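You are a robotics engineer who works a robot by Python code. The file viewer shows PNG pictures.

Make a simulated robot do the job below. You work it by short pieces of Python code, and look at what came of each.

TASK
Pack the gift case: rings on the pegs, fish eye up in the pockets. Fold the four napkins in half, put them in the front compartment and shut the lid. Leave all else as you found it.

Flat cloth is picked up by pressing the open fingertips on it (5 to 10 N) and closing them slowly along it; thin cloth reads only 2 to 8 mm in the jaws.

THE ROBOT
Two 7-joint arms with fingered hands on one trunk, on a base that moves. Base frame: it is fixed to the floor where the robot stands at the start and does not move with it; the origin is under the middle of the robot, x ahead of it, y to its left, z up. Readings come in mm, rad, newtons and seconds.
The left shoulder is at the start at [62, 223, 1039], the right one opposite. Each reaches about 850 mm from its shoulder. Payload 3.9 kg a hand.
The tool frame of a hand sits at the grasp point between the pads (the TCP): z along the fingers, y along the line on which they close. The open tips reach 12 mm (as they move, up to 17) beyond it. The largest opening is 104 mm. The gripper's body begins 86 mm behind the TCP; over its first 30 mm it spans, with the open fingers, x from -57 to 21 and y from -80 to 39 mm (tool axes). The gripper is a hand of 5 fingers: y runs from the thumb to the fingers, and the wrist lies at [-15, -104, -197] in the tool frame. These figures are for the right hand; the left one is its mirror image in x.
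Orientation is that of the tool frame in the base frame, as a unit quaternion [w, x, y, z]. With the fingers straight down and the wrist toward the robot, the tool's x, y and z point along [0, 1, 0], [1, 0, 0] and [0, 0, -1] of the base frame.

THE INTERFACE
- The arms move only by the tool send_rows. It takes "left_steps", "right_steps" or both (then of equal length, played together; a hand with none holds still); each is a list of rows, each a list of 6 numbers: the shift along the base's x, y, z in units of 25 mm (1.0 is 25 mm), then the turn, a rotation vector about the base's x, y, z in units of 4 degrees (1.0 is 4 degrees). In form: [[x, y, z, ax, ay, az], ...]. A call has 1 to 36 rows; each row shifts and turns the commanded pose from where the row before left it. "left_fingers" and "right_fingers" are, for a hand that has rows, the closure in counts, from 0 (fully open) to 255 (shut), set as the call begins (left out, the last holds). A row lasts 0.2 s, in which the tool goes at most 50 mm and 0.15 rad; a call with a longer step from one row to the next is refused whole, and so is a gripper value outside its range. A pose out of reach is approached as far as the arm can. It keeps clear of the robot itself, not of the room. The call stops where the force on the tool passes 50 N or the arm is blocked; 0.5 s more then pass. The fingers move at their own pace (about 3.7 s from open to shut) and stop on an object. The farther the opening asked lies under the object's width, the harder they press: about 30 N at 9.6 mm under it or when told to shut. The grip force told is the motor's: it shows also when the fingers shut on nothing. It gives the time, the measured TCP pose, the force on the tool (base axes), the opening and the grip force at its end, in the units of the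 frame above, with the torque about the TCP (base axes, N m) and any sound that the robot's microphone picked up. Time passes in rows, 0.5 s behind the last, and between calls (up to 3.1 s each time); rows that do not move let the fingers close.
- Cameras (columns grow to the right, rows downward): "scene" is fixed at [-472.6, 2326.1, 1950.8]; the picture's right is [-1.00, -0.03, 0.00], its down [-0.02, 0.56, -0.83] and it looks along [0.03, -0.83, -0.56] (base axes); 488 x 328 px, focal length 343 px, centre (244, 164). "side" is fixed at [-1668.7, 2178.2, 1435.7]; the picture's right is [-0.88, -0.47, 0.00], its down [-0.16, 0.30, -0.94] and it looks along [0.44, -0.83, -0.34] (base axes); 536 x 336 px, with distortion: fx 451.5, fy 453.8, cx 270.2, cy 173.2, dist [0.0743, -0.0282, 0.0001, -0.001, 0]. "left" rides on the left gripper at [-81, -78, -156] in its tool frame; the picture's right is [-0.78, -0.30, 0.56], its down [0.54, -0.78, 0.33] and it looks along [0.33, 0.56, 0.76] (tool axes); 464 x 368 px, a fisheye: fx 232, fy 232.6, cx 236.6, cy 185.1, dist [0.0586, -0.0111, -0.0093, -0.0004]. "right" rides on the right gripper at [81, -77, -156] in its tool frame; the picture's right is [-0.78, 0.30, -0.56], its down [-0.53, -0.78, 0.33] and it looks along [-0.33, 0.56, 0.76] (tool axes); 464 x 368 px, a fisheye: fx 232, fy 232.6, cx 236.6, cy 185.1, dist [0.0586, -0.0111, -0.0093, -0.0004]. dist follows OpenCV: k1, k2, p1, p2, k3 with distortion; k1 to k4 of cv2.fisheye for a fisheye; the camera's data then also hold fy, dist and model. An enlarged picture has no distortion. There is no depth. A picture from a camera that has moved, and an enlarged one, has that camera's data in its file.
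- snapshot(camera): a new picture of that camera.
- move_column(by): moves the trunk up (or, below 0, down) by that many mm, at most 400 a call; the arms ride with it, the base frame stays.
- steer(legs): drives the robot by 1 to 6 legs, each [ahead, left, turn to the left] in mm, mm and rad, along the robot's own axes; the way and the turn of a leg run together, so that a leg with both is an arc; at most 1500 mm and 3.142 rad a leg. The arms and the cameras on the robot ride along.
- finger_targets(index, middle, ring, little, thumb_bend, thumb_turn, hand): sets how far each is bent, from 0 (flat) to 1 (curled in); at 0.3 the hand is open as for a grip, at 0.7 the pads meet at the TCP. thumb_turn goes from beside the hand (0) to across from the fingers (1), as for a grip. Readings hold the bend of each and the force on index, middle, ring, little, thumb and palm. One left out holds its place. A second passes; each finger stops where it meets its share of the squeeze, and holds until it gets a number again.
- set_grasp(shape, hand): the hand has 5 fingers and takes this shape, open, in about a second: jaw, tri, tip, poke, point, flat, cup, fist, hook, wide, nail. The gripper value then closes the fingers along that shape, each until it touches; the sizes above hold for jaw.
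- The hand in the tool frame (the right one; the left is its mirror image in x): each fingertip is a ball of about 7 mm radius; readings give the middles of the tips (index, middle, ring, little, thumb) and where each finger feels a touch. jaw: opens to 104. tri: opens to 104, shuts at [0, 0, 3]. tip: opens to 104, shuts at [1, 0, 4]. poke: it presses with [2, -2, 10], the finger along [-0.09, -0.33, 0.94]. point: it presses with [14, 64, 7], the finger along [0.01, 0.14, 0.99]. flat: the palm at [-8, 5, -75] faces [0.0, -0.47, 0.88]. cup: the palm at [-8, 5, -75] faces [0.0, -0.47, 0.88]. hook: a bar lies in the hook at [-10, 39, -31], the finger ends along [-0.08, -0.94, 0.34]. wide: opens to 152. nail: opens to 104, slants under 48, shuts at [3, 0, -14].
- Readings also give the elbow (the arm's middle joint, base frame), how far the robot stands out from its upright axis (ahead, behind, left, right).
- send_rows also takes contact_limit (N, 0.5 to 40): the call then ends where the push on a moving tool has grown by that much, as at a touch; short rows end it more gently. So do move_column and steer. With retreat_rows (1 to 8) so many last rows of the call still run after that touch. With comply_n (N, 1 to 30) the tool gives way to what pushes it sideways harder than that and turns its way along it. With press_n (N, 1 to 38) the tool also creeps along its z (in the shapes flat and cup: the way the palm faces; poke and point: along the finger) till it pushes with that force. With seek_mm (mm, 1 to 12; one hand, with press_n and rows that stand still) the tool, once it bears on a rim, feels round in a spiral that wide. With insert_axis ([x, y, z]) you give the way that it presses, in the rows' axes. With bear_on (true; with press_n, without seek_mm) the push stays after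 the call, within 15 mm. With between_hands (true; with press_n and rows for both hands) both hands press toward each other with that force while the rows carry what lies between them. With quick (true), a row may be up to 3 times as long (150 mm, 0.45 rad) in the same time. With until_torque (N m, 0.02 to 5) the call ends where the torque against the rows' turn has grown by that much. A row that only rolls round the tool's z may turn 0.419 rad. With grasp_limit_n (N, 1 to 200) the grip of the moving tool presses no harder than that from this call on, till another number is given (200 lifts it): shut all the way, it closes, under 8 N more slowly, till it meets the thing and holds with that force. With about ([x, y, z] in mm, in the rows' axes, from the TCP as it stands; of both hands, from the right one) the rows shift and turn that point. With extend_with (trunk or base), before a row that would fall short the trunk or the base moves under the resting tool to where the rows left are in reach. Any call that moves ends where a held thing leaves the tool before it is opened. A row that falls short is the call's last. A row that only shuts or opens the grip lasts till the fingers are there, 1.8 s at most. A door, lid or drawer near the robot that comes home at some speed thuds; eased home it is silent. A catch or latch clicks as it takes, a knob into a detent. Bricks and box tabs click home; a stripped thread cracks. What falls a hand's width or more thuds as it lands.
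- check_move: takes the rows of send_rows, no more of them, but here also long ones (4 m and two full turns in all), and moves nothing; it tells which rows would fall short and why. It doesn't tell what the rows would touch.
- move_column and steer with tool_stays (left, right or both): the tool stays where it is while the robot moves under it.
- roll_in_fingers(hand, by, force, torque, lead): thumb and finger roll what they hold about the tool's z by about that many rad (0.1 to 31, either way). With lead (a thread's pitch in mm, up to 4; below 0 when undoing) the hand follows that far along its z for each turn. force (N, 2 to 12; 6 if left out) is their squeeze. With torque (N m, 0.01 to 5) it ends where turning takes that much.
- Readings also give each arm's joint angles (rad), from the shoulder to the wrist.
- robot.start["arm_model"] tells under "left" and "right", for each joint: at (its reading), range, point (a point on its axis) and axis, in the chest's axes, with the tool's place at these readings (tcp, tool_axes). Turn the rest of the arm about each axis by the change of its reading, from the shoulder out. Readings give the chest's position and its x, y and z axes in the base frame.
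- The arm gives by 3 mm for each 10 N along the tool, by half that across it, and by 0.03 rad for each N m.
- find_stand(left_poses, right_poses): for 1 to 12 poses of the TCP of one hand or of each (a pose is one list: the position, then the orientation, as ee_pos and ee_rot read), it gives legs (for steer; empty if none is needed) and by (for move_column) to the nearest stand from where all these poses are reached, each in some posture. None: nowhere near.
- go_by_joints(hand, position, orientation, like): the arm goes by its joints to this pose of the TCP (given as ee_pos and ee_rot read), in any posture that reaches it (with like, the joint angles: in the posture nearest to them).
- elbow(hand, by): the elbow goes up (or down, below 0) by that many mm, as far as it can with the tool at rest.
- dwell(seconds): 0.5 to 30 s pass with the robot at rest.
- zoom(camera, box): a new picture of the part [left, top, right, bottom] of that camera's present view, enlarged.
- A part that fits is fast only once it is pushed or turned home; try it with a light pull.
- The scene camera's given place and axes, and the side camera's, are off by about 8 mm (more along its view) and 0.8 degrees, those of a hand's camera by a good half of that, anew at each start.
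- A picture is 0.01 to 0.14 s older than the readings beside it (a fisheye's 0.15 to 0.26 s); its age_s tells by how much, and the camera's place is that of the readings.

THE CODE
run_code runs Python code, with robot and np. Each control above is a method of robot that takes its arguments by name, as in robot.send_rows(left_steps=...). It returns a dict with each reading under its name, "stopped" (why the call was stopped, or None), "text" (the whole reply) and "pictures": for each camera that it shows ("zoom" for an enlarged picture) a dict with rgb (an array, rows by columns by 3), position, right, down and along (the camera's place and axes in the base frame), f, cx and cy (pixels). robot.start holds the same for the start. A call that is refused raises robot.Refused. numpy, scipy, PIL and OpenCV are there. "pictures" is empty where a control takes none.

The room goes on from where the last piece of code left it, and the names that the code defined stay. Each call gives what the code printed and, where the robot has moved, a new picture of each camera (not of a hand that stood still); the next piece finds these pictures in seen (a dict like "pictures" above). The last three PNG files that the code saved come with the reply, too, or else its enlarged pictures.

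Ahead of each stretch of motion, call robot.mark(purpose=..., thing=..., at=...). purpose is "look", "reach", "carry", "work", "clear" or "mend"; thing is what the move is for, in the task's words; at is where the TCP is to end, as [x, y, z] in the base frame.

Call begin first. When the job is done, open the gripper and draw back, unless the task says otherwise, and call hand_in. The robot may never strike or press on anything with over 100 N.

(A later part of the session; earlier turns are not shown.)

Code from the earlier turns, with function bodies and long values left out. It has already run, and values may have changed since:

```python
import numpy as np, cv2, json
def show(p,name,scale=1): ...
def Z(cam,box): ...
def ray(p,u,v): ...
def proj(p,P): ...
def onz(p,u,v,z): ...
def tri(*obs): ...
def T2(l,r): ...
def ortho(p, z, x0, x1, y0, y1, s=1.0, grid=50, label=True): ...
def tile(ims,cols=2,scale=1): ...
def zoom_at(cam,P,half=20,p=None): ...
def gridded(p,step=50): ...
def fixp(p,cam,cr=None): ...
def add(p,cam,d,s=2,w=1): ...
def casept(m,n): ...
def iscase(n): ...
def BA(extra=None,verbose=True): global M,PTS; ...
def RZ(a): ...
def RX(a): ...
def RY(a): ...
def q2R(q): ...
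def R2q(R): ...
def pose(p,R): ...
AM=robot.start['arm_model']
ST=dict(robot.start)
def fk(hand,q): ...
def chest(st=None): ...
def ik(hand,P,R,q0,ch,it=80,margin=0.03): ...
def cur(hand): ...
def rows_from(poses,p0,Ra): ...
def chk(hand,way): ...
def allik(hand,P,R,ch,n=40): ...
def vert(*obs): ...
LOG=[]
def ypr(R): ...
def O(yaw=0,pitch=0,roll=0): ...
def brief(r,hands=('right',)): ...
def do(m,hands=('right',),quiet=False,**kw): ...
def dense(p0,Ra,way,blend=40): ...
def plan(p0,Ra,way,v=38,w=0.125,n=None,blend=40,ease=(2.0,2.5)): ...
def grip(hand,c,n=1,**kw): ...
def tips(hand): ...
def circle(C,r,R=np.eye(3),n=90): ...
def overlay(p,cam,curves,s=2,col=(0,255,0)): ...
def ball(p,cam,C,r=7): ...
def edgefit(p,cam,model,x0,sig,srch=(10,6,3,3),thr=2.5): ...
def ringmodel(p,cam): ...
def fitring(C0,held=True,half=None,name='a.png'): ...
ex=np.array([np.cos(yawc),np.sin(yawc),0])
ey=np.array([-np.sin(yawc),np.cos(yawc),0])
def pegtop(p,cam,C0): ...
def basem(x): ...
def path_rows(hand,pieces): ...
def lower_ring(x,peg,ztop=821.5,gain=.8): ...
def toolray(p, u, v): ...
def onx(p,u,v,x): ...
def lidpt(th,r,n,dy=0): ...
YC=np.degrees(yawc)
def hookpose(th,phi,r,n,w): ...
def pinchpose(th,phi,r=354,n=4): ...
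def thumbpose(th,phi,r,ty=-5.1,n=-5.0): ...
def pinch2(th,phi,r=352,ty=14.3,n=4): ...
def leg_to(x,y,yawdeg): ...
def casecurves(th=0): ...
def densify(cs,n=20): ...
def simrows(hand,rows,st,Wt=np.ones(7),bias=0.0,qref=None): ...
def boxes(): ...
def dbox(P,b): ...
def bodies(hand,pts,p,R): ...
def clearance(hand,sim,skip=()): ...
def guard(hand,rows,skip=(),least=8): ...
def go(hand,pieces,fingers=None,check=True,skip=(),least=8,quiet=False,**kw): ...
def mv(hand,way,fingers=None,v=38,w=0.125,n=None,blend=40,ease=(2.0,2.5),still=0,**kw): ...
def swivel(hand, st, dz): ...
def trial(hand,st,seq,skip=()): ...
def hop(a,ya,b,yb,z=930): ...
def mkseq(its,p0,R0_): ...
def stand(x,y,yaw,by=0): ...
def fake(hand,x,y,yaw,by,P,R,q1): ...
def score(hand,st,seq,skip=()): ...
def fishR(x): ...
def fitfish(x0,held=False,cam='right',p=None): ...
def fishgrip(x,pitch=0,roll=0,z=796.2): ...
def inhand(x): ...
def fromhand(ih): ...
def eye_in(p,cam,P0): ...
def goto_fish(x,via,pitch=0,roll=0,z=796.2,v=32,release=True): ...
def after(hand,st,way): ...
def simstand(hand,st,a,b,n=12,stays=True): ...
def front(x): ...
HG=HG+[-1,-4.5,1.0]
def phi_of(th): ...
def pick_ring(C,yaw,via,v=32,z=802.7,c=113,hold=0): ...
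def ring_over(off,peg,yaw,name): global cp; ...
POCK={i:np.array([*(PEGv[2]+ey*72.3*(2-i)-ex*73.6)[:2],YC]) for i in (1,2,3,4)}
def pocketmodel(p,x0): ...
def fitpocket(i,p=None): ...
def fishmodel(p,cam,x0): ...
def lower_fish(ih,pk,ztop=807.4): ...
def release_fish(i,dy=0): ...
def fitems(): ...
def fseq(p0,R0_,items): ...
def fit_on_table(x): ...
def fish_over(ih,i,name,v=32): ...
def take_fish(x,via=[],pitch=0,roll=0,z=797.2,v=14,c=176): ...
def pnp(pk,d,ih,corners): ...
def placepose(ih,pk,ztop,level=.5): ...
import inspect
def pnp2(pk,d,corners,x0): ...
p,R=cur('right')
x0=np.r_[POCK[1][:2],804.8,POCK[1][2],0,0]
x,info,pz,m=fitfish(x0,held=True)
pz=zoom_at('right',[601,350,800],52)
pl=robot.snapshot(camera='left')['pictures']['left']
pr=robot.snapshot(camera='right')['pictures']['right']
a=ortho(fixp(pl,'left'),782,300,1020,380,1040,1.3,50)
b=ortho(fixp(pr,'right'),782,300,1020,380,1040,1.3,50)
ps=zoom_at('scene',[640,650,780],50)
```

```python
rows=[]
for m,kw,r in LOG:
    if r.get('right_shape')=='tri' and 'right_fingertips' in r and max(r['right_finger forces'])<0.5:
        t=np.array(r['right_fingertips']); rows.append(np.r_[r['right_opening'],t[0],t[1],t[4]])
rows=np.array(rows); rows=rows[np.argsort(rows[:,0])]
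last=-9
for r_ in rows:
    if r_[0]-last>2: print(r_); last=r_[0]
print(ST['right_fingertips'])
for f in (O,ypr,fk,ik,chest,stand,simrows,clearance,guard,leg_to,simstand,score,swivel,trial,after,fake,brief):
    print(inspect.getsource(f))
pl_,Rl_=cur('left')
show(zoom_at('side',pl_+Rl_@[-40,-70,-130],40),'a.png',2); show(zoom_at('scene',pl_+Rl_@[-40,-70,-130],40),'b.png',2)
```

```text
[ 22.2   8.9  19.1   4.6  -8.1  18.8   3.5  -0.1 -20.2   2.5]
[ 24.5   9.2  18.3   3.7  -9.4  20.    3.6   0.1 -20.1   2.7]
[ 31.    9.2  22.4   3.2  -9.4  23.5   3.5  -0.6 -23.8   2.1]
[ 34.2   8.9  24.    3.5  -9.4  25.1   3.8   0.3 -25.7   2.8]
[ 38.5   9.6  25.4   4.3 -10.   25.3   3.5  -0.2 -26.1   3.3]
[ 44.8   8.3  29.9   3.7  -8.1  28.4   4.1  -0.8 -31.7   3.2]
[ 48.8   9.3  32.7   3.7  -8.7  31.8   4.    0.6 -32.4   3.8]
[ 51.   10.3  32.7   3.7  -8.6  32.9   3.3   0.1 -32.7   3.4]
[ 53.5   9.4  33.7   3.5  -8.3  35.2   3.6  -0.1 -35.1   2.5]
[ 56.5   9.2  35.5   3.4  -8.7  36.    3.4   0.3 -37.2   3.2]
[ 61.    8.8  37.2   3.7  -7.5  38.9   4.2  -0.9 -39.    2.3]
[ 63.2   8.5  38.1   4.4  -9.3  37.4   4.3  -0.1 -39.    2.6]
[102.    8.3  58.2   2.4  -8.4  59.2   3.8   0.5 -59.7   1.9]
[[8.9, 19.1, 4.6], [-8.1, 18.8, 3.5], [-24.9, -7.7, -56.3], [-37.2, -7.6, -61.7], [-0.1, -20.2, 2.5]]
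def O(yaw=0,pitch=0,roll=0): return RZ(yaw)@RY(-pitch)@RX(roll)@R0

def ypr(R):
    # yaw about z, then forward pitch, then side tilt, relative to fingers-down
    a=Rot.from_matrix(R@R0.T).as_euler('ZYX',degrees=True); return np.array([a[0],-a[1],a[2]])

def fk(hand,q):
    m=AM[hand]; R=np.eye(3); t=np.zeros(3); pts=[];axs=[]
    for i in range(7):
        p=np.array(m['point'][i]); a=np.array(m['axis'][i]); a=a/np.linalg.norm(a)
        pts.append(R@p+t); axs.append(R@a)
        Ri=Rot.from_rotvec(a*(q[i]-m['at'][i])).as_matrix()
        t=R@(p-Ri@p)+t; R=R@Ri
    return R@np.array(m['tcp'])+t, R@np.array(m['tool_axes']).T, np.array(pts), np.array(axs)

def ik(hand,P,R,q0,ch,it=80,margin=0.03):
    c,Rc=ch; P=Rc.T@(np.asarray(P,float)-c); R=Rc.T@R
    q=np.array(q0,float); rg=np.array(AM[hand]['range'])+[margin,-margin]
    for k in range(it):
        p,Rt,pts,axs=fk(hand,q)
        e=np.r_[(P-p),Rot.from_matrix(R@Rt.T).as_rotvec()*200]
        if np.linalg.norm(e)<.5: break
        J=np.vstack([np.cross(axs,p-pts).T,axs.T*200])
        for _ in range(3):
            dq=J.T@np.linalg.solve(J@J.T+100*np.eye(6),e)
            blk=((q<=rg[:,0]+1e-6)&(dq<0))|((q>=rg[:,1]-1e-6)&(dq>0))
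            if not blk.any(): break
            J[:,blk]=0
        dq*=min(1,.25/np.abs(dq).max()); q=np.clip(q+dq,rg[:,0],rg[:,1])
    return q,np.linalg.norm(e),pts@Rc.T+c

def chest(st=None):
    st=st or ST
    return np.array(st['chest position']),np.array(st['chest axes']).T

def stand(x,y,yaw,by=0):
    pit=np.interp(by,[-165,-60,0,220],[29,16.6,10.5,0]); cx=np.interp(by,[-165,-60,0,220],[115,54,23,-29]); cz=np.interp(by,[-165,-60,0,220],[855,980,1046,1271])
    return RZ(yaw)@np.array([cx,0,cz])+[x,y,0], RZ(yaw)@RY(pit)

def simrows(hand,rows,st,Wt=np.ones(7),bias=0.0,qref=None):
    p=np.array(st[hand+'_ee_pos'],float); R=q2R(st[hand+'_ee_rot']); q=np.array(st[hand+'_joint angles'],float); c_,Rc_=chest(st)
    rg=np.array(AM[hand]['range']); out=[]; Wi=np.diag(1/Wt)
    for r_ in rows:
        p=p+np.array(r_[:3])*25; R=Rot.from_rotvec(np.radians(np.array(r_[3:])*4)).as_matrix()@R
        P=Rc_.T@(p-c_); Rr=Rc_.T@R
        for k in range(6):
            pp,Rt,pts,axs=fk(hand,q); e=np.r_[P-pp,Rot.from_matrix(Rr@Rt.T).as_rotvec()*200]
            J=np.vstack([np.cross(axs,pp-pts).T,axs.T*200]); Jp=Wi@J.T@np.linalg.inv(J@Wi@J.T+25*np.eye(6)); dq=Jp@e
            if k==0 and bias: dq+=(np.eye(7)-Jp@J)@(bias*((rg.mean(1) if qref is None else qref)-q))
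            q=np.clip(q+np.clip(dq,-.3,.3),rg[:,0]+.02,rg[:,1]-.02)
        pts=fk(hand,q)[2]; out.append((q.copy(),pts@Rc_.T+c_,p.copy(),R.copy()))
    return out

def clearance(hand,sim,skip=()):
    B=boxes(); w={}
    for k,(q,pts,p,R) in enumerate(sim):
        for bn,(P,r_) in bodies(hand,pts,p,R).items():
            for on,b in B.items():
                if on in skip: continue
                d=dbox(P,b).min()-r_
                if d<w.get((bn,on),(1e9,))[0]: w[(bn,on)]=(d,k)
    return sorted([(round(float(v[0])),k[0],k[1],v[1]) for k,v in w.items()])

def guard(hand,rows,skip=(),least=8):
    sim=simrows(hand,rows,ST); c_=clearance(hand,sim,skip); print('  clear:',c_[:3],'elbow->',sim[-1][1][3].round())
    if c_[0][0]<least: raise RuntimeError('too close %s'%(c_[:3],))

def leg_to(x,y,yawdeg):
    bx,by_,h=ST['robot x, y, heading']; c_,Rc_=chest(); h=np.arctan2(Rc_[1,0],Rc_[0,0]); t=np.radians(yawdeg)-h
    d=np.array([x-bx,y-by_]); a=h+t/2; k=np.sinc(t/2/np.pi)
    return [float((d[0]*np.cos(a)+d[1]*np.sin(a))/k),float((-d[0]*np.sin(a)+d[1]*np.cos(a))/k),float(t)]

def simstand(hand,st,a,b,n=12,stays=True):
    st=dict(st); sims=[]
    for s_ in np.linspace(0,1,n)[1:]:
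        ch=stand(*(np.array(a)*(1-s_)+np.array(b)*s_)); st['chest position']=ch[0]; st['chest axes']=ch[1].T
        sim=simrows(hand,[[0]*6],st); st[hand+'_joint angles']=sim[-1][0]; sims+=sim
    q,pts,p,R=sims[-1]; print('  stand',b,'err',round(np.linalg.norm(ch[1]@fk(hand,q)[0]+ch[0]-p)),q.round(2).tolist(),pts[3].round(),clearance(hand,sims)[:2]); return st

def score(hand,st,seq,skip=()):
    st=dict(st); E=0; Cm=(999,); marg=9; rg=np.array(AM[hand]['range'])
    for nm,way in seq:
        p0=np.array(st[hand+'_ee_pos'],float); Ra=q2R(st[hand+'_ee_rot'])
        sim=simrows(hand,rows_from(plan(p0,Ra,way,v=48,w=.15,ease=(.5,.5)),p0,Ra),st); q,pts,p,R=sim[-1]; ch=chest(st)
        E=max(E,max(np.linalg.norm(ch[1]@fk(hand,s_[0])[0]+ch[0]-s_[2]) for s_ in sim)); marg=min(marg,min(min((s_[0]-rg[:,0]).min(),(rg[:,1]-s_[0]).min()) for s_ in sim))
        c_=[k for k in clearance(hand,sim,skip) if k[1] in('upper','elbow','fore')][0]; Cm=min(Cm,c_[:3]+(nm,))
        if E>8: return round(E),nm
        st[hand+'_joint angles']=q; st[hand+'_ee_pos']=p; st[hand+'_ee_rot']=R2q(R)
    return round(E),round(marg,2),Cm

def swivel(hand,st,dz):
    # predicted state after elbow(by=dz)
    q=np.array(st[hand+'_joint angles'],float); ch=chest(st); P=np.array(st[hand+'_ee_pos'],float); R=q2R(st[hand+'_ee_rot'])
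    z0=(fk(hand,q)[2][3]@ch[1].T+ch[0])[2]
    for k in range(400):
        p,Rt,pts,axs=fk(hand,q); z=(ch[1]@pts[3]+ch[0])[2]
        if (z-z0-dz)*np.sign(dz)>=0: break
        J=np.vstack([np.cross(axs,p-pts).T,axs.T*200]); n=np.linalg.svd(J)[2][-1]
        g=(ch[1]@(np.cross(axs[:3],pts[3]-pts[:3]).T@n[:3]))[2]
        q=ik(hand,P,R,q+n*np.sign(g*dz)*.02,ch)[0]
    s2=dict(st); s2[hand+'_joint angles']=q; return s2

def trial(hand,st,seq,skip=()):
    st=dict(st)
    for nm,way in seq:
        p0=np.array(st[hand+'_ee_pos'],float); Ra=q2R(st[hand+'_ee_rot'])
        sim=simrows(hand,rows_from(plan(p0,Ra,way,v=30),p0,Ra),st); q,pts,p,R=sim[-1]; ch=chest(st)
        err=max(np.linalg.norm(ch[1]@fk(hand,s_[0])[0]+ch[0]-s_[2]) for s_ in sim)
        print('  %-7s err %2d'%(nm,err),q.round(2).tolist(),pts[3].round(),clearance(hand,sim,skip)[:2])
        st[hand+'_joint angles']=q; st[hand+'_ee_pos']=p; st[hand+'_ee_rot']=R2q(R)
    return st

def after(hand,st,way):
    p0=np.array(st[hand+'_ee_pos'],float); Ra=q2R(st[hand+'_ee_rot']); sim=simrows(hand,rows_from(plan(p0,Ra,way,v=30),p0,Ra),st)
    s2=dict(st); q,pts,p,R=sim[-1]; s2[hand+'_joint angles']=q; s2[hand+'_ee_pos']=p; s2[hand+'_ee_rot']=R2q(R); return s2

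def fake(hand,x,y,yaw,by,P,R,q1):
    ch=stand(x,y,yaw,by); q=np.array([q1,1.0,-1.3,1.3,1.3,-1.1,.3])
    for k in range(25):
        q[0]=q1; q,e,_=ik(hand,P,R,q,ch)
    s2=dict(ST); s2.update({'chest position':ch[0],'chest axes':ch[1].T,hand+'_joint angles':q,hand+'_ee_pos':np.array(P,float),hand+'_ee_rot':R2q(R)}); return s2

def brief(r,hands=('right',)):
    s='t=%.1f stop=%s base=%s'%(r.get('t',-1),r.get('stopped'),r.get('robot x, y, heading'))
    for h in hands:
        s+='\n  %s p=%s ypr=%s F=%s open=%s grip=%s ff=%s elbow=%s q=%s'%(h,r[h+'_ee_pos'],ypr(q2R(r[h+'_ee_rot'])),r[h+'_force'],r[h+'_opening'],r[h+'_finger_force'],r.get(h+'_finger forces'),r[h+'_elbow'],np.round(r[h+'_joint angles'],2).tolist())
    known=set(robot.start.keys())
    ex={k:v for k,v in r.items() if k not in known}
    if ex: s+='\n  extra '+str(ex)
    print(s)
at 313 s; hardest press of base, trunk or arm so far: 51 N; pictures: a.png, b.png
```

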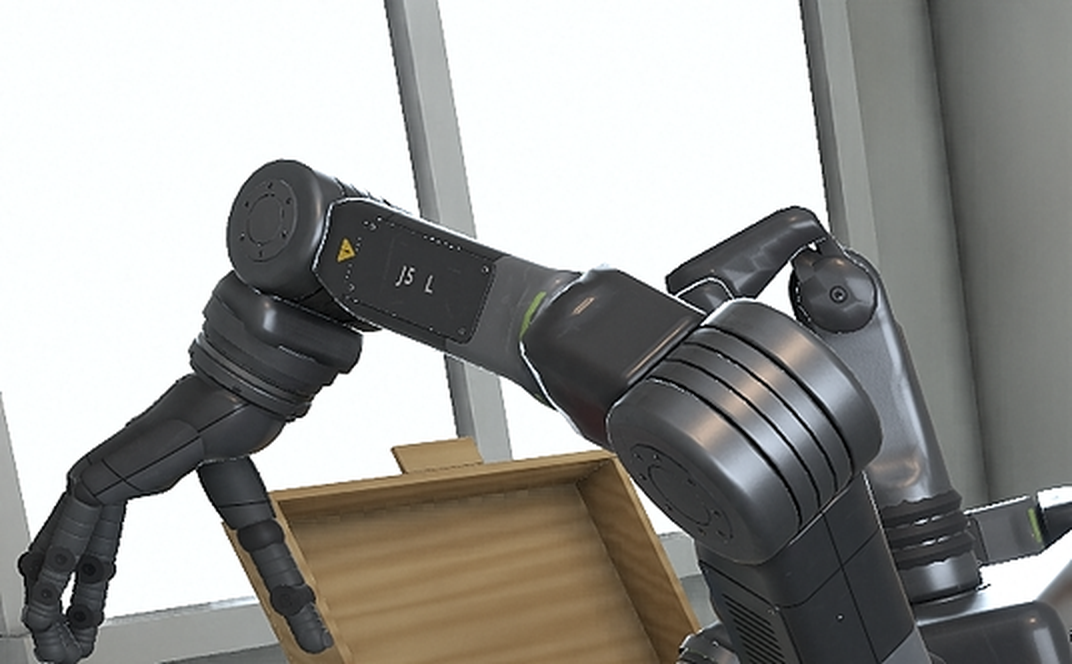

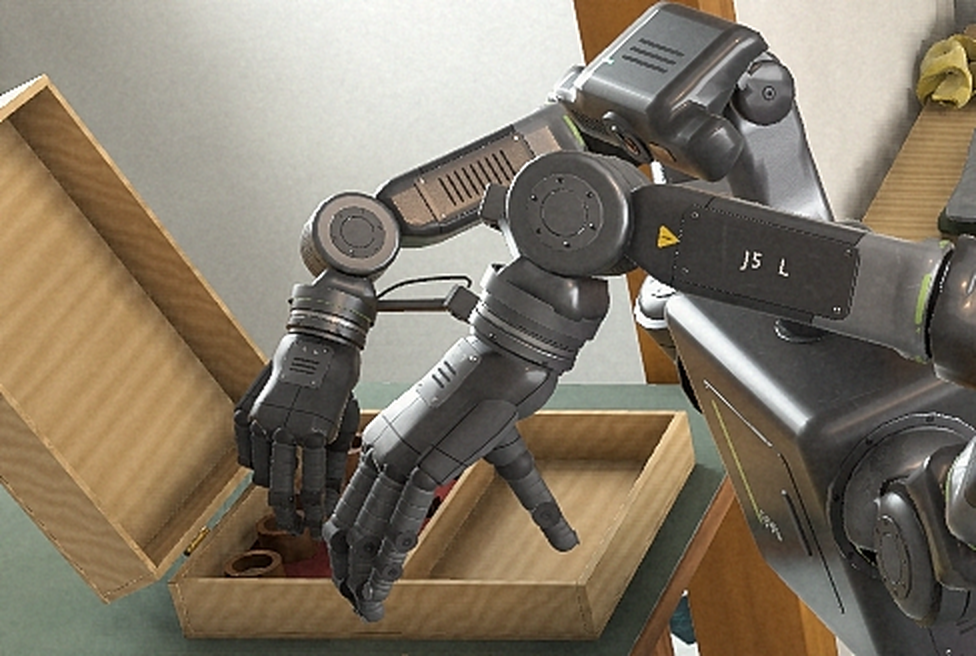

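```python
print(AM['right']['range'])
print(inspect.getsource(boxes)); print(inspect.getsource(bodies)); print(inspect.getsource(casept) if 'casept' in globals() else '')
print(ex,ey,YC,HG)
NAP={'yellow':((503,470),(503,667)),'blue':((792,473),(790,675)),'white':((495,752),(490,955)),'red':((780,760),(787,965))}
def HO(hand,roll=6,pitch=0,yaw=0): return O(yaw,pitch,roll if hand=='right' else -roll)
print('wrist right',HO('right')@[-15,-104,-197],'left',HO('left')@[15,-104,-197])
def seqfor(hand,n):
    i=0 if hand=='right' else 1; x,y=NAP[n][i]; R=HO(hand); yc=(138,338)[i]
    return [(n+'H',[(np.array([x,y,850.]),R)]),(n,[(np.array([x,y,793.]),R)]),('lift',[(np.array([min(x,700),y,955.]),R)]),('over',[(np.array([580,y,955.]),R,40),(np.array([570,yc,955.]),R)]),('lay',[(np.array([540,yc,890.]),R,20),(np.array([445,yc,805.]),R)]),('up',[(np.array([460,yc,900.]),R)])]
for stn in [(70,400,0,-60),(70,430,0,-60),(75,430,0,-20)]:
    print(stn)
    for hand in('right','left'):
        i=0 if hand=='right' else 1
        st=fake(hand,*stn,np.r_[NAP['yellow'][i],900.],HO(hand),1.5)
        print(hand,np.round(st[hand+'_joint angles'],2))
        st=trial(hand,st,seqfor(hand,'yellow')+seqfor(hand,'blue')[:3])
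```

```text
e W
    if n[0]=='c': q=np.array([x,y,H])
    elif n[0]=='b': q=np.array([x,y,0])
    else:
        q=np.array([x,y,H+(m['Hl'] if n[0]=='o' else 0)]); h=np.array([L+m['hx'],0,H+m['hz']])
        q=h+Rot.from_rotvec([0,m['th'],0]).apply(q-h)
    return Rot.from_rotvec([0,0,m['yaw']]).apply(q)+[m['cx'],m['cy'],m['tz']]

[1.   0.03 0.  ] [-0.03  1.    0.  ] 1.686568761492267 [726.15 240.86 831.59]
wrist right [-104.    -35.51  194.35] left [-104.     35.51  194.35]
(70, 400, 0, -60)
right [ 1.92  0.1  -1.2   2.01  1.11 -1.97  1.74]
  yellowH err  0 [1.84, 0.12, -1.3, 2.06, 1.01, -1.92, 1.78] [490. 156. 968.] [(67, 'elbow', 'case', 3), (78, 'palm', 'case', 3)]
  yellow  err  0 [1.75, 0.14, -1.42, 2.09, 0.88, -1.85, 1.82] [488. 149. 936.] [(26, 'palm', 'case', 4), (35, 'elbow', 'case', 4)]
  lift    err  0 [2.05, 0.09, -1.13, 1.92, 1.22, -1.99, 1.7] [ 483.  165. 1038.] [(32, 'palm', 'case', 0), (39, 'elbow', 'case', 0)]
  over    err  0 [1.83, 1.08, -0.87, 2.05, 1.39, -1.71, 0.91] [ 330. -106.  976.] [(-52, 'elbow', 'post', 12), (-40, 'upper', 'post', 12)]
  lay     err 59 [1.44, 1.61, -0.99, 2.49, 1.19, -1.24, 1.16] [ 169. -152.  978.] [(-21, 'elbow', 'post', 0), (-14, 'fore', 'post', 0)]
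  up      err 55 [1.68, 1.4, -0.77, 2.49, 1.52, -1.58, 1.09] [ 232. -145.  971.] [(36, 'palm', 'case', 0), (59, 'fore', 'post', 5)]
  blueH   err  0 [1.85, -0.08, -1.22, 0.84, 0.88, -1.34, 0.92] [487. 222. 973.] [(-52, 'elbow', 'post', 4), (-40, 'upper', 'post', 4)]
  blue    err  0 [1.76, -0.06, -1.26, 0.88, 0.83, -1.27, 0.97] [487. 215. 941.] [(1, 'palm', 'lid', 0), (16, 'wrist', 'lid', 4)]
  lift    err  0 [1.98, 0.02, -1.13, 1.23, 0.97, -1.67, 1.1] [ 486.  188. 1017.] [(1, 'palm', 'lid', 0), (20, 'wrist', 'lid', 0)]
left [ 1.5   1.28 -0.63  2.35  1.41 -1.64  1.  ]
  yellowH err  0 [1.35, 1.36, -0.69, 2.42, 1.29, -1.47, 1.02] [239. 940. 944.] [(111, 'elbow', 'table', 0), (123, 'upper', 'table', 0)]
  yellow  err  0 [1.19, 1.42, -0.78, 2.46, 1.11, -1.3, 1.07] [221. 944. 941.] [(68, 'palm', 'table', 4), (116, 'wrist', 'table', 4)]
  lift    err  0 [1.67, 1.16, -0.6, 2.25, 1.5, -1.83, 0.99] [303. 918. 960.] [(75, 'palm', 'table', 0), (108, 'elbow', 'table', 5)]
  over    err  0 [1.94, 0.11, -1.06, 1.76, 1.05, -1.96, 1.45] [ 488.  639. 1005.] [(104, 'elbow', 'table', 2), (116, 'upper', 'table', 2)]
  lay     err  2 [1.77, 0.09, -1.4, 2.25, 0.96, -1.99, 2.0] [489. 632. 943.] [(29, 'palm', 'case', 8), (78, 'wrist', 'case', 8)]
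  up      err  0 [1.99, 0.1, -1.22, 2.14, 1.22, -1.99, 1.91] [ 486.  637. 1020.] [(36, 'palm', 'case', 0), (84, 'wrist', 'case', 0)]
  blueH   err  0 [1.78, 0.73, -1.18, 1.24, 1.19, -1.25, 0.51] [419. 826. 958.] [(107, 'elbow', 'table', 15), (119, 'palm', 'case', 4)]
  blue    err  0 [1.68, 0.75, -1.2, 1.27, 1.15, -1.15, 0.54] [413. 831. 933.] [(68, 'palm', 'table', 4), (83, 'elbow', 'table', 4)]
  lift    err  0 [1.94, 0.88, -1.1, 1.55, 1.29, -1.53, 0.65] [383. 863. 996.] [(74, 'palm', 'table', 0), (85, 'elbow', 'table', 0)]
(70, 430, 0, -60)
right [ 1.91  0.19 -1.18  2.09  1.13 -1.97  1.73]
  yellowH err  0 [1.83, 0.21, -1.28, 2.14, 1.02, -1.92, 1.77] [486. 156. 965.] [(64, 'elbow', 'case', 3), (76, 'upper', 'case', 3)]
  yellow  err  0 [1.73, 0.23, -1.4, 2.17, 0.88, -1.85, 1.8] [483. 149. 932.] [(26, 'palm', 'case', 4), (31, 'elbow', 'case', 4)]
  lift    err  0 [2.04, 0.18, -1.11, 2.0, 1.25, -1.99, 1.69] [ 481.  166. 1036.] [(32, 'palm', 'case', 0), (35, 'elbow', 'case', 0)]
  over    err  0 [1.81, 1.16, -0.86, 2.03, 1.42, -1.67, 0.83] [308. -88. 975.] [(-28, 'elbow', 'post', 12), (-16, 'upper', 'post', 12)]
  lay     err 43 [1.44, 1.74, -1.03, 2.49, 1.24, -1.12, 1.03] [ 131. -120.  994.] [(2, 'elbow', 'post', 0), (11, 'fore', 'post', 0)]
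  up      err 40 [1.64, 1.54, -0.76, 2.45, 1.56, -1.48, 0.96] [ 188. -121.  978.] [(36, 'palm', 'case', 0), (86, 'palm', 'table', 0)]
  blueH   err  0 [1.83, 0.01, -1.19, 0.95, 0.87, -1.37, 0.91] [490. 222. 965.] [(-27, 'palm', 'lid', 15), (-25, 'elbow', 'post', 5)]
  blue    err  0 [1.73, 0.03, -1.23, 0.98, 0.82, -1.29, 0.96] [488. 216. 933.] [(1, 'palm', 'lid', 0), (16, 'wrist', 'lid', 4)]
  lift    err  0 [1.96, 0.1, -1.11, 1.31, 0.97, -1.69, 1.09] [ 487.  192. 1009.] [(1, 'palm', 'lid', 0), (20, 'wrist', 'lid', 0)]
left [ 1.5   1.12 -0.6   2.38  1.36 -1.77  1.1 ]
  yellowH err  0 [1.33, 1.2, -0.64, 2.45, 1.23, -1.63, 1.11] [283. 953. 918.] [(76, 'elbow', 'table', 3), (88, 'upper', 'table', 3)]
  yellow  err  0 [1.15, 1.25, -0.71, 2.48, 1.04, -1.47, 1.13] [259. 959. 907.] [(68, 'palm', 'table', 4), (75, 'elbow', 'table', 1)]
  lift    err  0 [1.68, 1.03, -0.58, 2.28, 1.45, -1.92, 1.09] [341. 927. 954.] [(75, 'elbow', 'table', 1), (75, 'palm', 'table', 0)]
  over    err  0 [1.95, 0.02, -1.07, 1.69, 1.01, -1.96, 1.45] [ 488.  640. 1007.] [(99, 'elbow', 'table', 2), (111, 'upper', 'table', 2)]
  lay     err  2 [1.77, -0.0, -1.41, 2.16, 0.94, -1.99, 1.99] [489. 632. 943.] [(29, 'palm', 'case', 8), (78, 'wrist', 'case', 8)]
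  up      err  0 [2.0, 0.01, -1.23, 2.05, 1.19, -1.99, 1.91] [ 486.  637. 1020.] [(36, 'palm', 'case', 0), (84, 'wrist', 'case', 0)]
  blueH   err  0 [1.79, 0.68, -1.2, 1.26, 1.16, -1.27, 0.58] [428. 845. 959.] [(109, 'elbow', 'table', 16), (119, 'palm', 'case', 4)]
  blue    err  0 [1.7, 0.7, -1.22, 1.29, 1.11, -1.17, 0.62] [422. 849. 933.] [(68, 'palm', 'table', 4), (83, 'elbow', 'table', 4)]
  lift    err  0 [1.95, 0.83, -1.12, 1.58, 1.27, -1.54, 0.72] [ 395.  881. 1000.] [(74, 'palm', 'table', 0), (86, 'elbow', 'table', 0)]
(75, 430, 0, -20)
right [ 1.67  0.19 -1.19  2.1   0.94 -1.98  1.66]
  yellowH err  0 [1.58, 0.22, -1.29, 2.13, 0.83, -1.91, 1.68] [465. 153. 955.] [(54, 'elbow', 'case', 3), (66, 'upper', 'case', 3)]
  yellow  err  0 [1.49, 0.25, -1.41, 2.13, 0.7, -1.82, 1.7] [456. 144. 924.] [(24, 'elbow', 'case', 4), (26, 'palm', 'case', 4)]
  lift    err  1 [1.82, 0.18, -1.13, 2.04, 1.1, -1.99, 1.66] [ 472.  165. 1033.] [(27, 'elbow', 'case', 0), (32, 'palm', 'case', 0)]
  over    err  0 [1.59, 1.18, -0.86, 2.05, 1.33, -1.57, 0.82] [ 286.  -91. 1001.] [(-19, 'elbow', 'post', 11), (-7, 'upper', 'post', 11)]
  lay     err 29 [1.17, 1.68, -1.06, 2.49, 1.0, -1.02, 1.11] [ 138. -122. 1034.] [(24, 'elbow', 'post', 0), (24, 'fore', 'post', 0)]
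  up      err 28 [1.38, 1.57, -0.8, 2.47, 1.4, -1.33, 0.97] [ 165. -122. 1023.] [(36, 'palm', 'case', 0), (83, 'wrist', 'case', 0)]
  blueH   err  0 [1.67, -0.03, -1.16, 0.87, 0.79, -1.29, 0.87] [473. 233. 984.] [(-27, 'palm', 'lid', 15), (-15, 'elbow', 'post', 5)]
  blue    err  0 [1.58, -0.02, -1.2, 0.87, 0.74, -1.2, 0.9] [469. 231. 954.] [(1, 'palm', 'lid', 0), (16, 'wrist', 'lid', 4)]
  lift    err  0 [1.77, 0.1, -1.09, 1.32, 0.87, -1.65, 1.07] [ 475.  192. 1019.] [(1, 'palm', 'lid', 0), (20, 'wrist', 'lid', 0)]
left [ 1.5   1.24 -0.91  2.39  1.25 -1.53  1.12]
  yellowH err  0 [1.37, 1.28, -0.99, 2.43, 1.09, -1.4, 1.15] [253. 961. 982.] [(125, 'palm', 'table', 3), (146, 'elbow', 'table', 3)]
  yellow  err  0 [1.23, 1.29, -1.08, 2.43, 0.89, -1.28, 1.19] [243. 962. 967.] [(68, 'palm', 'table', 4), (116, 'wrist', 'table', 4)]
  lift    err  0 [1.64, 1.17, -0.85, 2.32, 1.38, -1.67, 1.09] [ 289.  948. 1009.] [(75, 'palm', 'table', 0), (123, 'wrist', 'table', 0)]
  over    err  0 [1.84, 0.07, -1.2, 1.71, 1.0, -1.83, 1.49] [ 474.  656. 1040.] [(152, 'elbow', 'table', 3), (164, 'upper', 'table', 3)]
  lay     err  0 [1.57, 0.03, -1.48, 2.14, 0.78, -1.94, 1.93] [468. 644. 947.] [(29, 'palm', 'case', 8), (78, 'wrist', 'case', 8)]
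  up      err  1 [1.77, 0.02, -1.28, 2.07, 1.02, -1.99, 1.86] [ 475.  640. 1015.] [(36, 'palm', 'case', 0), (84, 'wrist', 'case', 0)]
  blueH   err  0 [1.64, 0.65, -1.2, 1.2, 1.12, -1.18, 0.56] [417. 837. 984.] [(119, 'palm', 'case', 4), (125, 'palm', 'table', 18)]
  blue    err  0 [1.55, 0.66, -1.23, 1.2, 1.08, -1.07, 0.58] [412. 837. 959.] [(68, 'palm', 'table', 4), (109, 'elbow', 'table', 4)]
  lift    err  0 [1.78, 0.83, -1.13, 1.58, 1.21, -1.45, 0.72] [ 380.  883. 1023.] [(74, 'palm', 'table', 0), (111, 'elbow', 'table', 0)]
at 313 s; hardest press of base, trunk or arm so far: 51 N; pictures: none, as the robot has not moved
```

```python
print(np.round(AM['right']['range'],2).tolist())
def seq_pick(hand,n):
    i=0 if hand=='right' else 1; x,y=NAP[n][i]; R=HO(hand)
    return [(n+'H',[(np.array([x,y,850.]),R)]),(n,[(np.array([x,y,793.]),R)]),('lift',[(np.array([x,y,955.]),R)])]
def seq_lay(hand):
    i=0 if hand=='right' else 1; R=HO(hand); yc=(138,338)[i]
    return [('over',[(np.array([570,yc,955.]),R)]),('lay',[(np.array([540,yc,890.]),R,20),(np.array([445,yc,805.]),R)]),('up',[(np.array([460,yc,900.]),R)])]
for stn,what in [((-100,400,0,-5),'yellow'),((-100,400,0,-5),'lay'),((-100,300,0,-5),'lay'),((75,570,0,-5),'blue'),((-80,700,0,-5),'white'),((75,680,0,-5),'red')]:
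    print(stn,what)
    for hand in('right','left'):
        i=0 if hand=='right' else 1
        sq=seq_lay(hand) if what=='lay' else seq_pick(hand,what)
        st=fake(hand,*stn,sq[0][1][0][0],HO(hand),1.55)
        st=trial(hand,st,sq)
```

```text
[[-1.15, 2.97], [-0.4, 2.57], [-2.57, 2.57], [0.03, 2.51], [-2.86, 2.86], [-2.01, 2.01], [-3.0, 3.0]]
(-100, 400, 0, -5) yellow
  yellowH err  0 [1.55, 0.1, -1.24, 1.41, 0.73, -1.52, 1.22] [286. 163. 971.] [(78, 'palm', 'case', 0), (104, 'elbow', 'case', 0)]
  yellow  err  0 [1.46, 0.11, -1.3, 1.4, 0.66, -1.43, 1.25] [279. 160. 942.] [(26, 'palm', 'case', 4), (68, 'palm', 'table', 4)]
  lift    err  0 [1.73, 0.05, -1.14, 1.34, 0.85, -1.64, 1.14] [ 293.  177. 1031.] [(32, 'palm', 'case', 0), (75, 'palm', 'table', 0)]
  yellowH err  0 [1.55, 0.98, -1.25, 1.72, 1.11, -1.18, 0.79] [160. 883. 998.] [(125, 'palm', 'table', 0), (173, 'wrist', 'table', 0)]
  yellow  err  0 [1.45, 0.98, -1.29, 1.71, 1.02, -1.07, 0.83] [155. 883. 978.] [(68, 'palm', 'table', 4), (116, 'wrist', 'table', 4)]
  lift    err  0 [1.74, 0.93, -1.18, 1.65, 1.24, -1.39, 0.72] [ 175.  874. 1038.] [(75, 'palm', 'table', 0), (123, 'wrist', 'table', 0)]
(-100, 400, 0, -5) lay
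  over    err  0 [1.56, 0.65, -0.8, 1.34, 0.98, -1.52, 0.49] [232. -10. 992.] [(93, 'fore', 'post', 0), (97, 'elbow', 'post', 0)]
  lay     err  0 [1.06, 0.99, -0.78, 1.96, 0.9, -1.33, 0.81] [120. -90. 920.] [(29, 'palm', 'case', 8), (78, 'wrist', 'case', 8)]
  up      err  0 [1.29, 0.92, -0.74, 1.89, 1.03, -1.54, 0.75] [157. -77. 951.] [(36, 'palm', 'case', 0), (84, 'wrist', 'case', 0)]
  over    err  0 [1.6, -0.14, -0.75, 1.01, 0.48, -1.62, 0.77] [285. 564. 997.] [(155, 'elbow', 'table', 0), (167, 'upper', 'table', 0)]
  lay     err  0 [1.14, 0.03, -0.93, 1.67, 0.31, -1.75, 1.05] [237. 617. 851.] [(29, 'palm', 'case', 8), (56, 'elbow', 'table', 8)]
  up      err  0 [1.33, -0.04, -0.82, 1.6, 0.41, -1.88, 0.99] [267. 596. 909.] [(36, 'palm', 'case', 0), (56, 'elbow', 'table', 0)]
(-100, 300, 0, -5) lay
  over    err  0 [1.56, 0.45, -0.82, 1.36, 0.85, -1.59, 0.65] [263. -53. 987.] [(50, 'elbow', 'post', 0), (55, 'fore', 'post', 0)]
  lay     err  0 [1.11, 0.71, -0.85, 1.98, 0.72, -1.53, 0.96] [ 177. -127.  888.] [(29, 'palm', 'case', 8), (51, 'elbow', 'post', 0)]
  up      err  0 [1.33, 0.65, -0.79, 1.91, 0.86, -1.7, 0.91] [ 215. -111.  932.] [(36, 'palm', 'case', 0), (78, 'fore', 'post', 5)]
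  over    err  0 [1.57, 0.15, -0.81, 1.25, 0.67, -1.65, 0.76] [287. 557. 986.] [(144, 'elbow', 'table', 0), (156, 'upper', 'table', 0)]
  lay     err  0 [1.14, 0.35, -0.92, 1.87, 0.51, -1.7, 1.05] [227. 618. 862.] [(29, 'palm', 'case', 8), (70, 'elbow', 'table', 7)]
  up      err  0 [1.34, 0.28, -0.83, 1.8, 0.63, -1.85, 1.0] [261. 599. 915.] [(36, 'palm', 'case', 0), (70, 'elbow', 'table', 0)]
(75, 570, 0, -5) blue
  blueH   err  0 [1.56, 0.32, -1.12, 1.12, 0.87, -1.26, 0.75] [451. 260. 977.] [(1, 'palm', 'lid', 0), (36, 'wrist', 'lid', 0)]
  blue    err  0 [1.47, 0.32, -1.15, 1.1, 0.82, -1.17, 0.77] [445. 260. 949.] [(1, 'palm', 'lid', 0), (16, 'wrist', 'lid', 4)]
  lift    err  0 [1.74, 0.28, -1.07, 1.03, 0.95, -1.41, 0.68] [ 460.  274. 1035.] [(1, 'palm', 'lid', 0), (18, 'wrist', 'lid', 0)]
  blueH   err  0 [1.56, 0.35, -1.13, 1.14, 0.88, -1.26, 0.75] [449. 887. 978.] [(125, 'palm', 'table', 0), (128, 'elbow', 'table', 0)]
  blue    err  0 [1.47, 0.35, -1.16, 1.13, 0.83, -1.17, 0.77] [442. 887. 950.] [(68, 'palm', 'table', 4), (100, 'elbow', 'table', 4)]
  lift    err  0 [1.74, 0.31, -1.08, 1.06, 0.97, -1.41, 0.68] [ 457.  874. 1035.] [(75, 'palm', 'table', 0), (104, 'elbow', 'table', 0)]
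(-80, 700, 0, -5) white
  whiteH  err  0 [1.55, 0.18, -1.27, 1.58, 0.76, -1.56, 1.29] [304. 436. 971.] [(96, 'elbow', 'case', 0), (108, 'upper', 'case', 0)]
  white   err  0 [1.46, 0.19, -1.33, 1.57, 0.67, -1.48, 1.32] [297. 432. 941.] [(68, 'palm', 'table', 4), (75, 'elbow', 'case', 4)]
  lift    err  0 [1.73, 0.14, -1.15, 1.51, 0.9, -1.7, 1.22] [ 312.  449. 1030.] [(75, 'palm', 'table', 0), (77, 'elbow', 'case', 0)]
  whiteH  err  0 [1.55, 1.04, -1.26, 1.87, 1.09, -1.21, 0.89] [ 165. 1194. 1001.] [(125, 'palm', 'table', 0), (173, 'wrist', 'table', 0)]
  white   err  0 [1.45, 1.03, -1.31, 1.86, 0.98, -1.1, 0.94] [ 161. 1194.  982.] [(68, 'palm', 'table', 4), (116, 'wrist', 'table', 4)]
  lift    err  0 [1.75, 0.99, -1.18, 1.8, 1.25, -1.42, 0.82] [ 181. 1185. 1039.] [(75, 'palm', 'table', 0), (123, 'wrist', 'table', 0)]
(75, 680, 0, -5) red
  redH    err  0 [1.58, -0.15, -1.05, 0.76, 0.64, -1.28, 0.85] [457. 522. 986.] [(125, 'palm', 'table', 0), (131, 'elbow', 'case', 0)]
  red     err  0 [1.5, -0.15, -1.09, 0.75, 0.6, -1.19, 0.88] [452. 522. 957.] [(68, 'palm', 'table', 4), (107, 'elbow', 'table', 4)]
  lift    err  0 [1.79, -0.21, -0.98, 0.64, 0.72, -1.39, 0.76] [ 456.  539. 1052.] [(75, 'palm', 'table', 0), (111, 'elbow', 'case', 0)]
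  redH    err  0 [1.55, 0.69, -1.12, 1.14, 1.12, -1.15, 0.44] [ 400. 1095.  987.] [(125, 'palm', 'table', 0), (153, 'elbow', 'table', 0)]
  red     err  0 [1.46, 0.68, -1.14, 1.13, 1.09, -1.04, 0.45] [ 396. 1095.  963.] [(68, 'palm', 'table', 4), (116, 'wrist', 'table', 4)]
  lift    err  0 [1.74, 0.64, -1.09, 1.06, 1.17, -1.33, 0.39] [ 413. 1083. 1038.] [(75, 'palm', 'table', 0), (123, 'wrist', 'table', 0)]
at 313 s; hardest press of base, trunk or arm so far: 51 N; pictures: none, as the robot has not moved
```

```python
p,R=cur('right')
for yw in (40,20,0):
    print('yaw',yw)
    way=[(p+[-5,0,50],R,30),(np.array([505,470,900.]),O(yw,0,6))]
    st=trial('right',ST,[('out',way)])
    st2=simstand('right',st,(71.4,463.1,36.8,-5),(-100,390,0,-5))
    st3=trial('right',st2,[('hover',[(np.array([503,470,850.]),HO('right'))])]+seq_pick('right','yellow')[1:]+seq_lay('right'))
print(robot.check_move(right_steps=path_rows('right',[([(p+[-5,0,50],R,30),(np.array([505,470,900.]),O(20,0,6))],{})]))['text'][:400])
```

```text
yaw 40
  out     err 51 [0.37, 1.93, -0.01, 2.49, 1.35, -0.94, 1.19] [ 442.   75. 1152.] [(43, 'elbow', 'post', 1), (55, 'upper', 'post', 1)]
  stand (-100, 390, 0, -5) err 182 [-1.13, 2.55, 1.42, 1.44, 1.56, -0.89, 0.57] [ 239.   -2. 1099.] [(88, 'elbow', 'post', 9), (100, 'upper', 'post', 9)]
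  hover   err 229 [-1.13, 2.55, 1.37, 1.62, 1.08, -1.24, 1.61] [ 239.   -2. 1098.] [(78, 'palm', 'case', 7), (95, 'elbow', 'post', 7)]
  yellow  err 245 [-1.13, 2.55, 1.26, 1.64, 1.0, -1.15, 1.72] [ 239.   -2. 1096.] [(26, 'palm', 'case', 4), (68, 'palm', 'table', 4)]
  lift    err 243 [-1.12, 2.55, 1.57, 1.55, 1.21, -1.41, 1.45] [ 237.   -1. 1106.] [(32, 'palm', 'case', 0), (75, 'palm', 'table', 0)]
  over    err 218 [-1.13, 2.38, 1.54, 1.34, 1.42, -1.16, 0.66] [ 208.  -46. 1094.] [(79, 'fore', 'post', 13), (96, 'elbow', 'post', 8)]
  lay     err  5 [-1.13, 2.08, 1.15, 1.97, 1.06, -0.9, 1.16] [ 137. -111. 1068.] [(29, 'palm', 'case', 8), (79, 'fore', 'post', 1)]
  up      err  0 [-0.96, 2.11, 1.24, 1.89, 1.32, -1.05, 0.99] [ 136. -106. 1102.] [(36, 'palm', 'case', 0), (84, 'wrist', 'case', 0)]
yaw 20
  out     err 78 [0.17, 2.14, 0.2, 2.49, 1.26, -1.04, 1.76] [ 443.  116. 1213.] [(43, 'elbow', 'post', 1), (55, 'upper', 'post', 1)]
  stand (-100, 390, 0, -5) err 195 [-1.13, 2.55, 1.45, 1.54, 1.28, -1.07, 1.11] [ 239.   -2. 1100.] [(87, 'elbow', 'post', 9), (99, 'upper', 'post', 9)]
  hover   err 230 [-1.13, 2.55, 1.37, 1.62, 1.08, -1.24, 1.61] [ 239.   -2. 1098.] [(78, 'palm', 'case', 4), (95, 'elbow', 'post', 4)]
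  yellow  err 245 [-1.13, 2.55, 1.26, 1.64, 1.0, -1.15, 1.72] [ 239.   -2. 1096.] [(26, 'palm', 'case', 4), (68, 'palm', 'table', 4)]
  lift    err 243 [-1.12, 2.55, 1.57, 1.55, 1.21, -1.41, 1.45] [ 237.   -1. 1106.] [(32, 'palm', 'case', 0), (75, 'palm', 'table', 0)]
  over    err 218 [-1.13, 2.38, 1.54, 1.34, 1.42, -1.16, 0.66] [ 208.  -46. 1094.] [(79, 'fore', 'post', 13), (96, 'elbow', 'post', 8)]
  lay     err  5 [-1.13, 2.08, 1.15, 1.97, 1.06, -0.9, 1.16] [ 137. -111. 1068.] [(29, 'palm', 'case', 8), (79, 'fore', 'post', 1)]
  up      err  0 [-0.96, 2.11, 1.24, 1.89, 1.32, -1.05, 0.99] [ 136. -106. 1102.] [(36, 'palm', 'case', 0), (84, 'wrist', 'case', 0)]
yaw 0
  out     err 82 [-0.04, 2.33, 0.43, 2.49, 1.35, -1.19, 2.22] [ 454.  177. 1256.] [(43, 'elbow', 'post', 1), (55, 'upper', 'post', 1)]
  stand (-100, 390, 0, -5) err 225 [-1.13, 2.55, 1.47, 1.59, 1.15, -1.32, 1.53] [ 239.   -2. 1100.] [(86, 'elbow', 'post', 9), (98, 'upper', 'post', 9)]
  hover   err 230 [-1.13, 2.55, 1.37, 1.62, 1.08, -1.24, 1.61] [ 239.   -2. 1098.] [(78, 'palm', 'case', 3), (95, 'elbow', 'post', 3)]
  yellow  err 245 [-1.13, 2.55, 1.26, 1.64, 1.0, -1.15, 1.72] [ 239.   -2. 1096.] [(26, 'palm', 'case', 4), (68, 'palm', 'table', 4)]
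  lift    err 243 [-1.12, 2.55, 1.57, 1.55, 1.21, -1.41, 1.45] [ 237.   -1. 1106.] [(32, 'palm', 'case', 0), (75, 'palm', 'table', 0)]
  over    err 218 [-1.13, 2.38, 1.54, 1.34, 1.42, -1.16, 0.66] [ 208.  -46. 1094.] [(79, 'fore', 'post', 13), (96, 'elbow', 'post', 8)]
  lay     err  5 [-1.13, 2.08, 1.15, 1.97, 1.06, -0.9, 1.16] [ 137. -111. 1068.] [(29, 'palm', 'case', 8), (79, 'fore', 'post', 1)]
  up      err  0 [-0.96, 2.11, 1.24, 1.89, 1.32, -1.05, 0.99] [ 136. -106. 1102.] [(36, 'palm', 'case', 0), (84, 'wrist', 'case', 0)]
right hand would fall short: row 9, 10, 11, 12, 13 (row 9: joint 4 at its end (1 is at the shoulder); short by 14.0 mm and 0.105 rad; the last pose is in reach with the trunk moved by -150.0 mm; with extend_with the robot looks for a place from which the rows are in reach)
right fingertips at the last pose, as now bent (base frame): [[519.0, 484.0, 896.0], [525.0, 469.0, 895.0], [508.0, 438.0, 953
at 313 s; hardest press of base, trunk or arm so far: 51 N; pictures: scene, side
```

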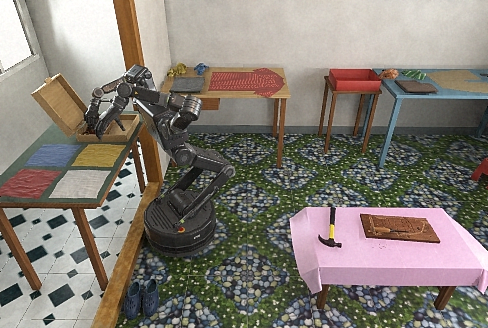

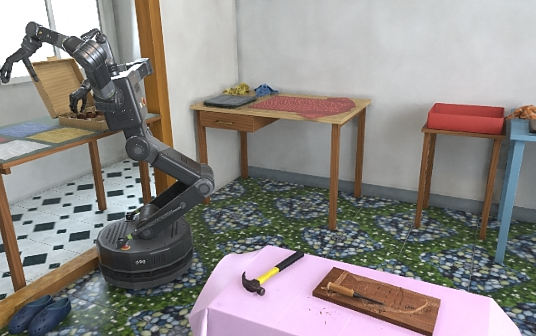

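```python
p,R=cur('right')
for tgt,Rt in [([570,345,915.],R),([560,345,915.],O(80,0,-6)),([600,345,915.],R)]:
    print('---',tgt)
    st=trial('right',ST,[('out',[(p+[-5,0,35],R,20),(np.array(tgt),Rt)])])
    st2=simstand('right',st,(71.4,463.1,36.8,-5),(-100,390,0,-5),n=24)
    st3=trial('right',st2,[('hover',[(np.array([503,470,900.]),HO('right'))])]+seq_pick('right','yellow')[1:2])
print('ride')
st=trial('right',ST,[('out',[(p+[-5,0,60],R)])])
c0,Rc0=chest(); ch=stand(-100,390,0,-5)
st2=dict(st); st2['chest position']=ch[0]; st2['chest axes']=ch[1].T; Tr=ch[1]@Rc0.T
st2['right_ee_pos']=ch[0]+Tr@(st['right_ee_pos']-c0); st2['right_ee_rot']=R2q(Tr@q2R(st['right_ee_rot'])); print(st2['right_ee_pos'])
st3=trial('right',st2,[('hover',[(np.array([480,200,930.]),O(25,0,0),100),(np.array([503,470,900.]),HO('right'))])]+seq_pick('right','yellow')[1:2])
```

```text
--- [570, 345, 915.0]
  out     err  0 [1.3, 2.1, -1.05, 2.24, 2.27, -0.87, -0.96] [ 330.   10. 1111.] [(42, 'elbow', 'post', 2), (54, 'upper', 'post', 2)]
  stand (-100, 390, 0, -5) err 0 [1.64, 0.25, -0.96, 0.87, 1.64, -1.38, -1.08] [ 285.  101. 1006.] [(22, 'elbow', 'post', 4), (34, 'upper', 'post', 4)]
  hover   err  0 [1.66, 0.06, -1.23, 1.37, 0.81, -1.56, 1.21] [ 292.  165. 1006.] [(126, 'elbow', 'case', 4), (127, 'palm', 'case', 14)]
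  yellow  err  0 [1.49, 0.09, -1.34, 1.38, 0.68, -1.41, 1.27] [282. 157. 949.] [(26, 'palm', 'case', 5), (68, 'palm', 'table', 5)]
--- [560, 345, 915.0]
  out     err  0 [1.17, 2.11, -0.91, 2.29, 2.15, -0.88, -0.63] [ 336.   17. 1131.] [(43, 'elbow', 'post', 1), (55, 'upper', 'post', 1)]
  stand (-100, 390, 0, -5) err 0 [1.61, 0.2, -0.86, 0.92, 1.41, -1.48, -0.82] [287. 115. 998.] [(27, 'elbow', 'post', 4), (39, 'upper', 'post', 4)]
  hover   err  0 [1.54, 0.01, -1.06, 1.37, 0.65, -1.65, 1.1] [287. 181. 972.] [(103, 'elbow', 'case', 10), (115, 'upper', 'case', 10)]
  yellow  err  0 [1.37, 0.04, -1.16, 1.38, 0.54, -1.49, 1.16] [270. 170. 915.] [(26, 'palm', 'case', 5), (68, 'palm', 'table', 5)]
--- [600, 345, 915.0]
  out     err  0 [1.28, 2.02, -1.03, 2.13, 2.25, -0.91, -0.97] [ 355.   15. 1103.] [(42, 'elbow', 'post', 2), (54, 'upper', 'post', 2)]
  stand (-100, 390, 0, -5) err 0 [1.73, 0.12, -0.97, 0.53, 1.67, -1.4, -1.26] [ 292.  142. 1033.] [(30, 'elbow', 'post', 3), (42, 'upper', 'post', 3)]
  hover   err  0 [1.69, 0.07, -1.27, 1.37, 0.86, -1.53, 1.23] [ 292.  162. 1016.] [(127, 'palm', 'case', 14), (132, 'elbow', 'case', 4)]
  yellow  err  0 [1.52, 0.09, -1.38, 1.38, 0.72, -1.39, 1.3] [284. 155. 959.] [(26, 'palm', 'case', 5), (68, 'palm', 'table', 5)]
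ride
  out     err  0 [1.28, 2.01, -1.01, 2.1, 2.27, -0.94, -0.98] [ 358.   15. 1101.] [(43, 'elbow', 'post', 4), (55, 'upper', 'post', 4)]
[254.01 -28.53 919.15]
  hover   err  0 [1.55, 0.01, -1.07, 1.37, 0.66, -1.65, 1.11] [287. 180. 974.] [(87, 'palm', 'post', 2), (92, 'wrist', 'post', 4)]
  yellow  err  0 [1.38, 0.05, -1.17, 1.38, 0.55, -1.49, 1.17] [271. 169. 917.] [(26, 'palm', 'case', 5), (68, 'palm', 'table', 5)]
at 313 s; hardest press of base, trunk or arm so far: 51 N; pictures: none, as the robot has not moved
```

```python
p,R=cur('right')
robot.mark(purpose='clear',thing='gift case',at=[585.,345.,915.])
mv('right',[(p+[-5,0,35],R,20),(np.array([585,345,915.]),R)],fingers=135,quiet=True)
robot.mark(purpose='reach',thing='yellow napkin',at=[503.,470.,850.])
lg=leg_to(-100,390,0); print(lg)
r=do('steer',hands=('right','left'),legs=[lg],tool_stays='right')
```

```text
clear: [(42, 'elbow', 'post', 2), (54, 'upper', 'post', 2), (64, 'fore', 'post', 2)] elbow-> [ 343.   12. 1107.]
[-189.01646286755548, -15.137326960258711, -0.6464319208278868]
t=320.2 stop=None base=[-97.7, 393.7, 0.003]
  right p=[587.0, 347.9, 914.3] ypr=[ 89.82   5.43 -10.8 ] F=[-0.2, -0.2, 0.2] open=46.2 grip=0.1 ff=[0.0, 0.0, 0.0, 0.0, 0.0, 0.0] elbow=[290.0, 120.0, 1018.0] q=[1.66, 0.2, -0.95, 0.73, 1.63, -1.4, -1.15]
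  left p=[292.8, 658.2, 1141.9] ypr=[ 0.33  0.32 -0.33] F=[-0.2, 0.4, -0.1] open=103.5 grip=0.0 ff=[0.1, 0.0, 0.0, 0.0, 0.0, 0.0] elbow=[-45.0, 854.0, 1259.0] q=[0.3, 2.28, 0.6, 1.98, 2.11, -1.28, 0.73]
  extra {'hardest press of base, trunk or arm so far': '51 N', 'stops so far': 1}
at 320 s; hardest press of base, trunk or arm so far: 51 N; pictures: scene, right, left, side
```

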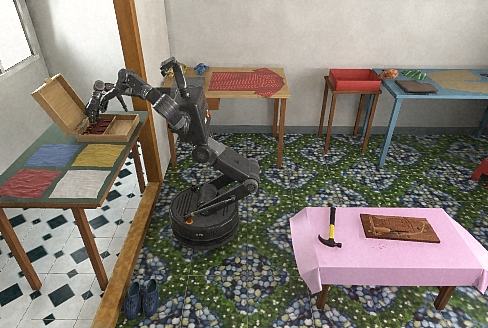

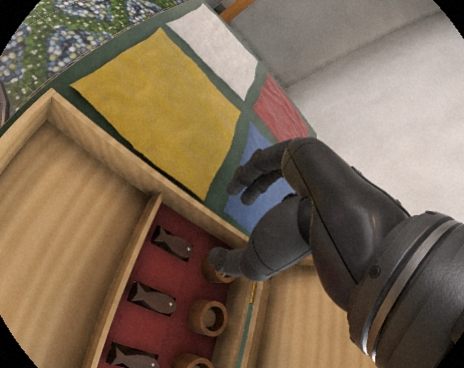

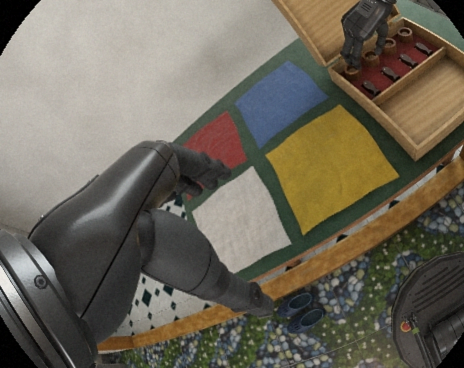

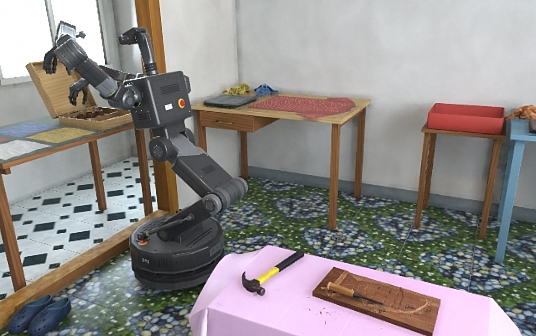

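```python
pl=robot.snapshot(camera='left')['pictures']['left']; pr=robot.snapshot(camera='right')['pictures']['right']
show(ortho(fixp(pl,'left'),782,330,960,380,1020,1.4,50),'a.png')
show(ortho(fixp(pr,'right'),782,330,700,380,740,2.4,50),'b.png')
show(ortho(fixp(pr,'right'),830.6,360,760,40,440,2.2,50),'c.png')
```

```text
at 320 s; hardest press of base, trunk or arm so far: 51 N; pictures: a.png, b.png, c.png
```

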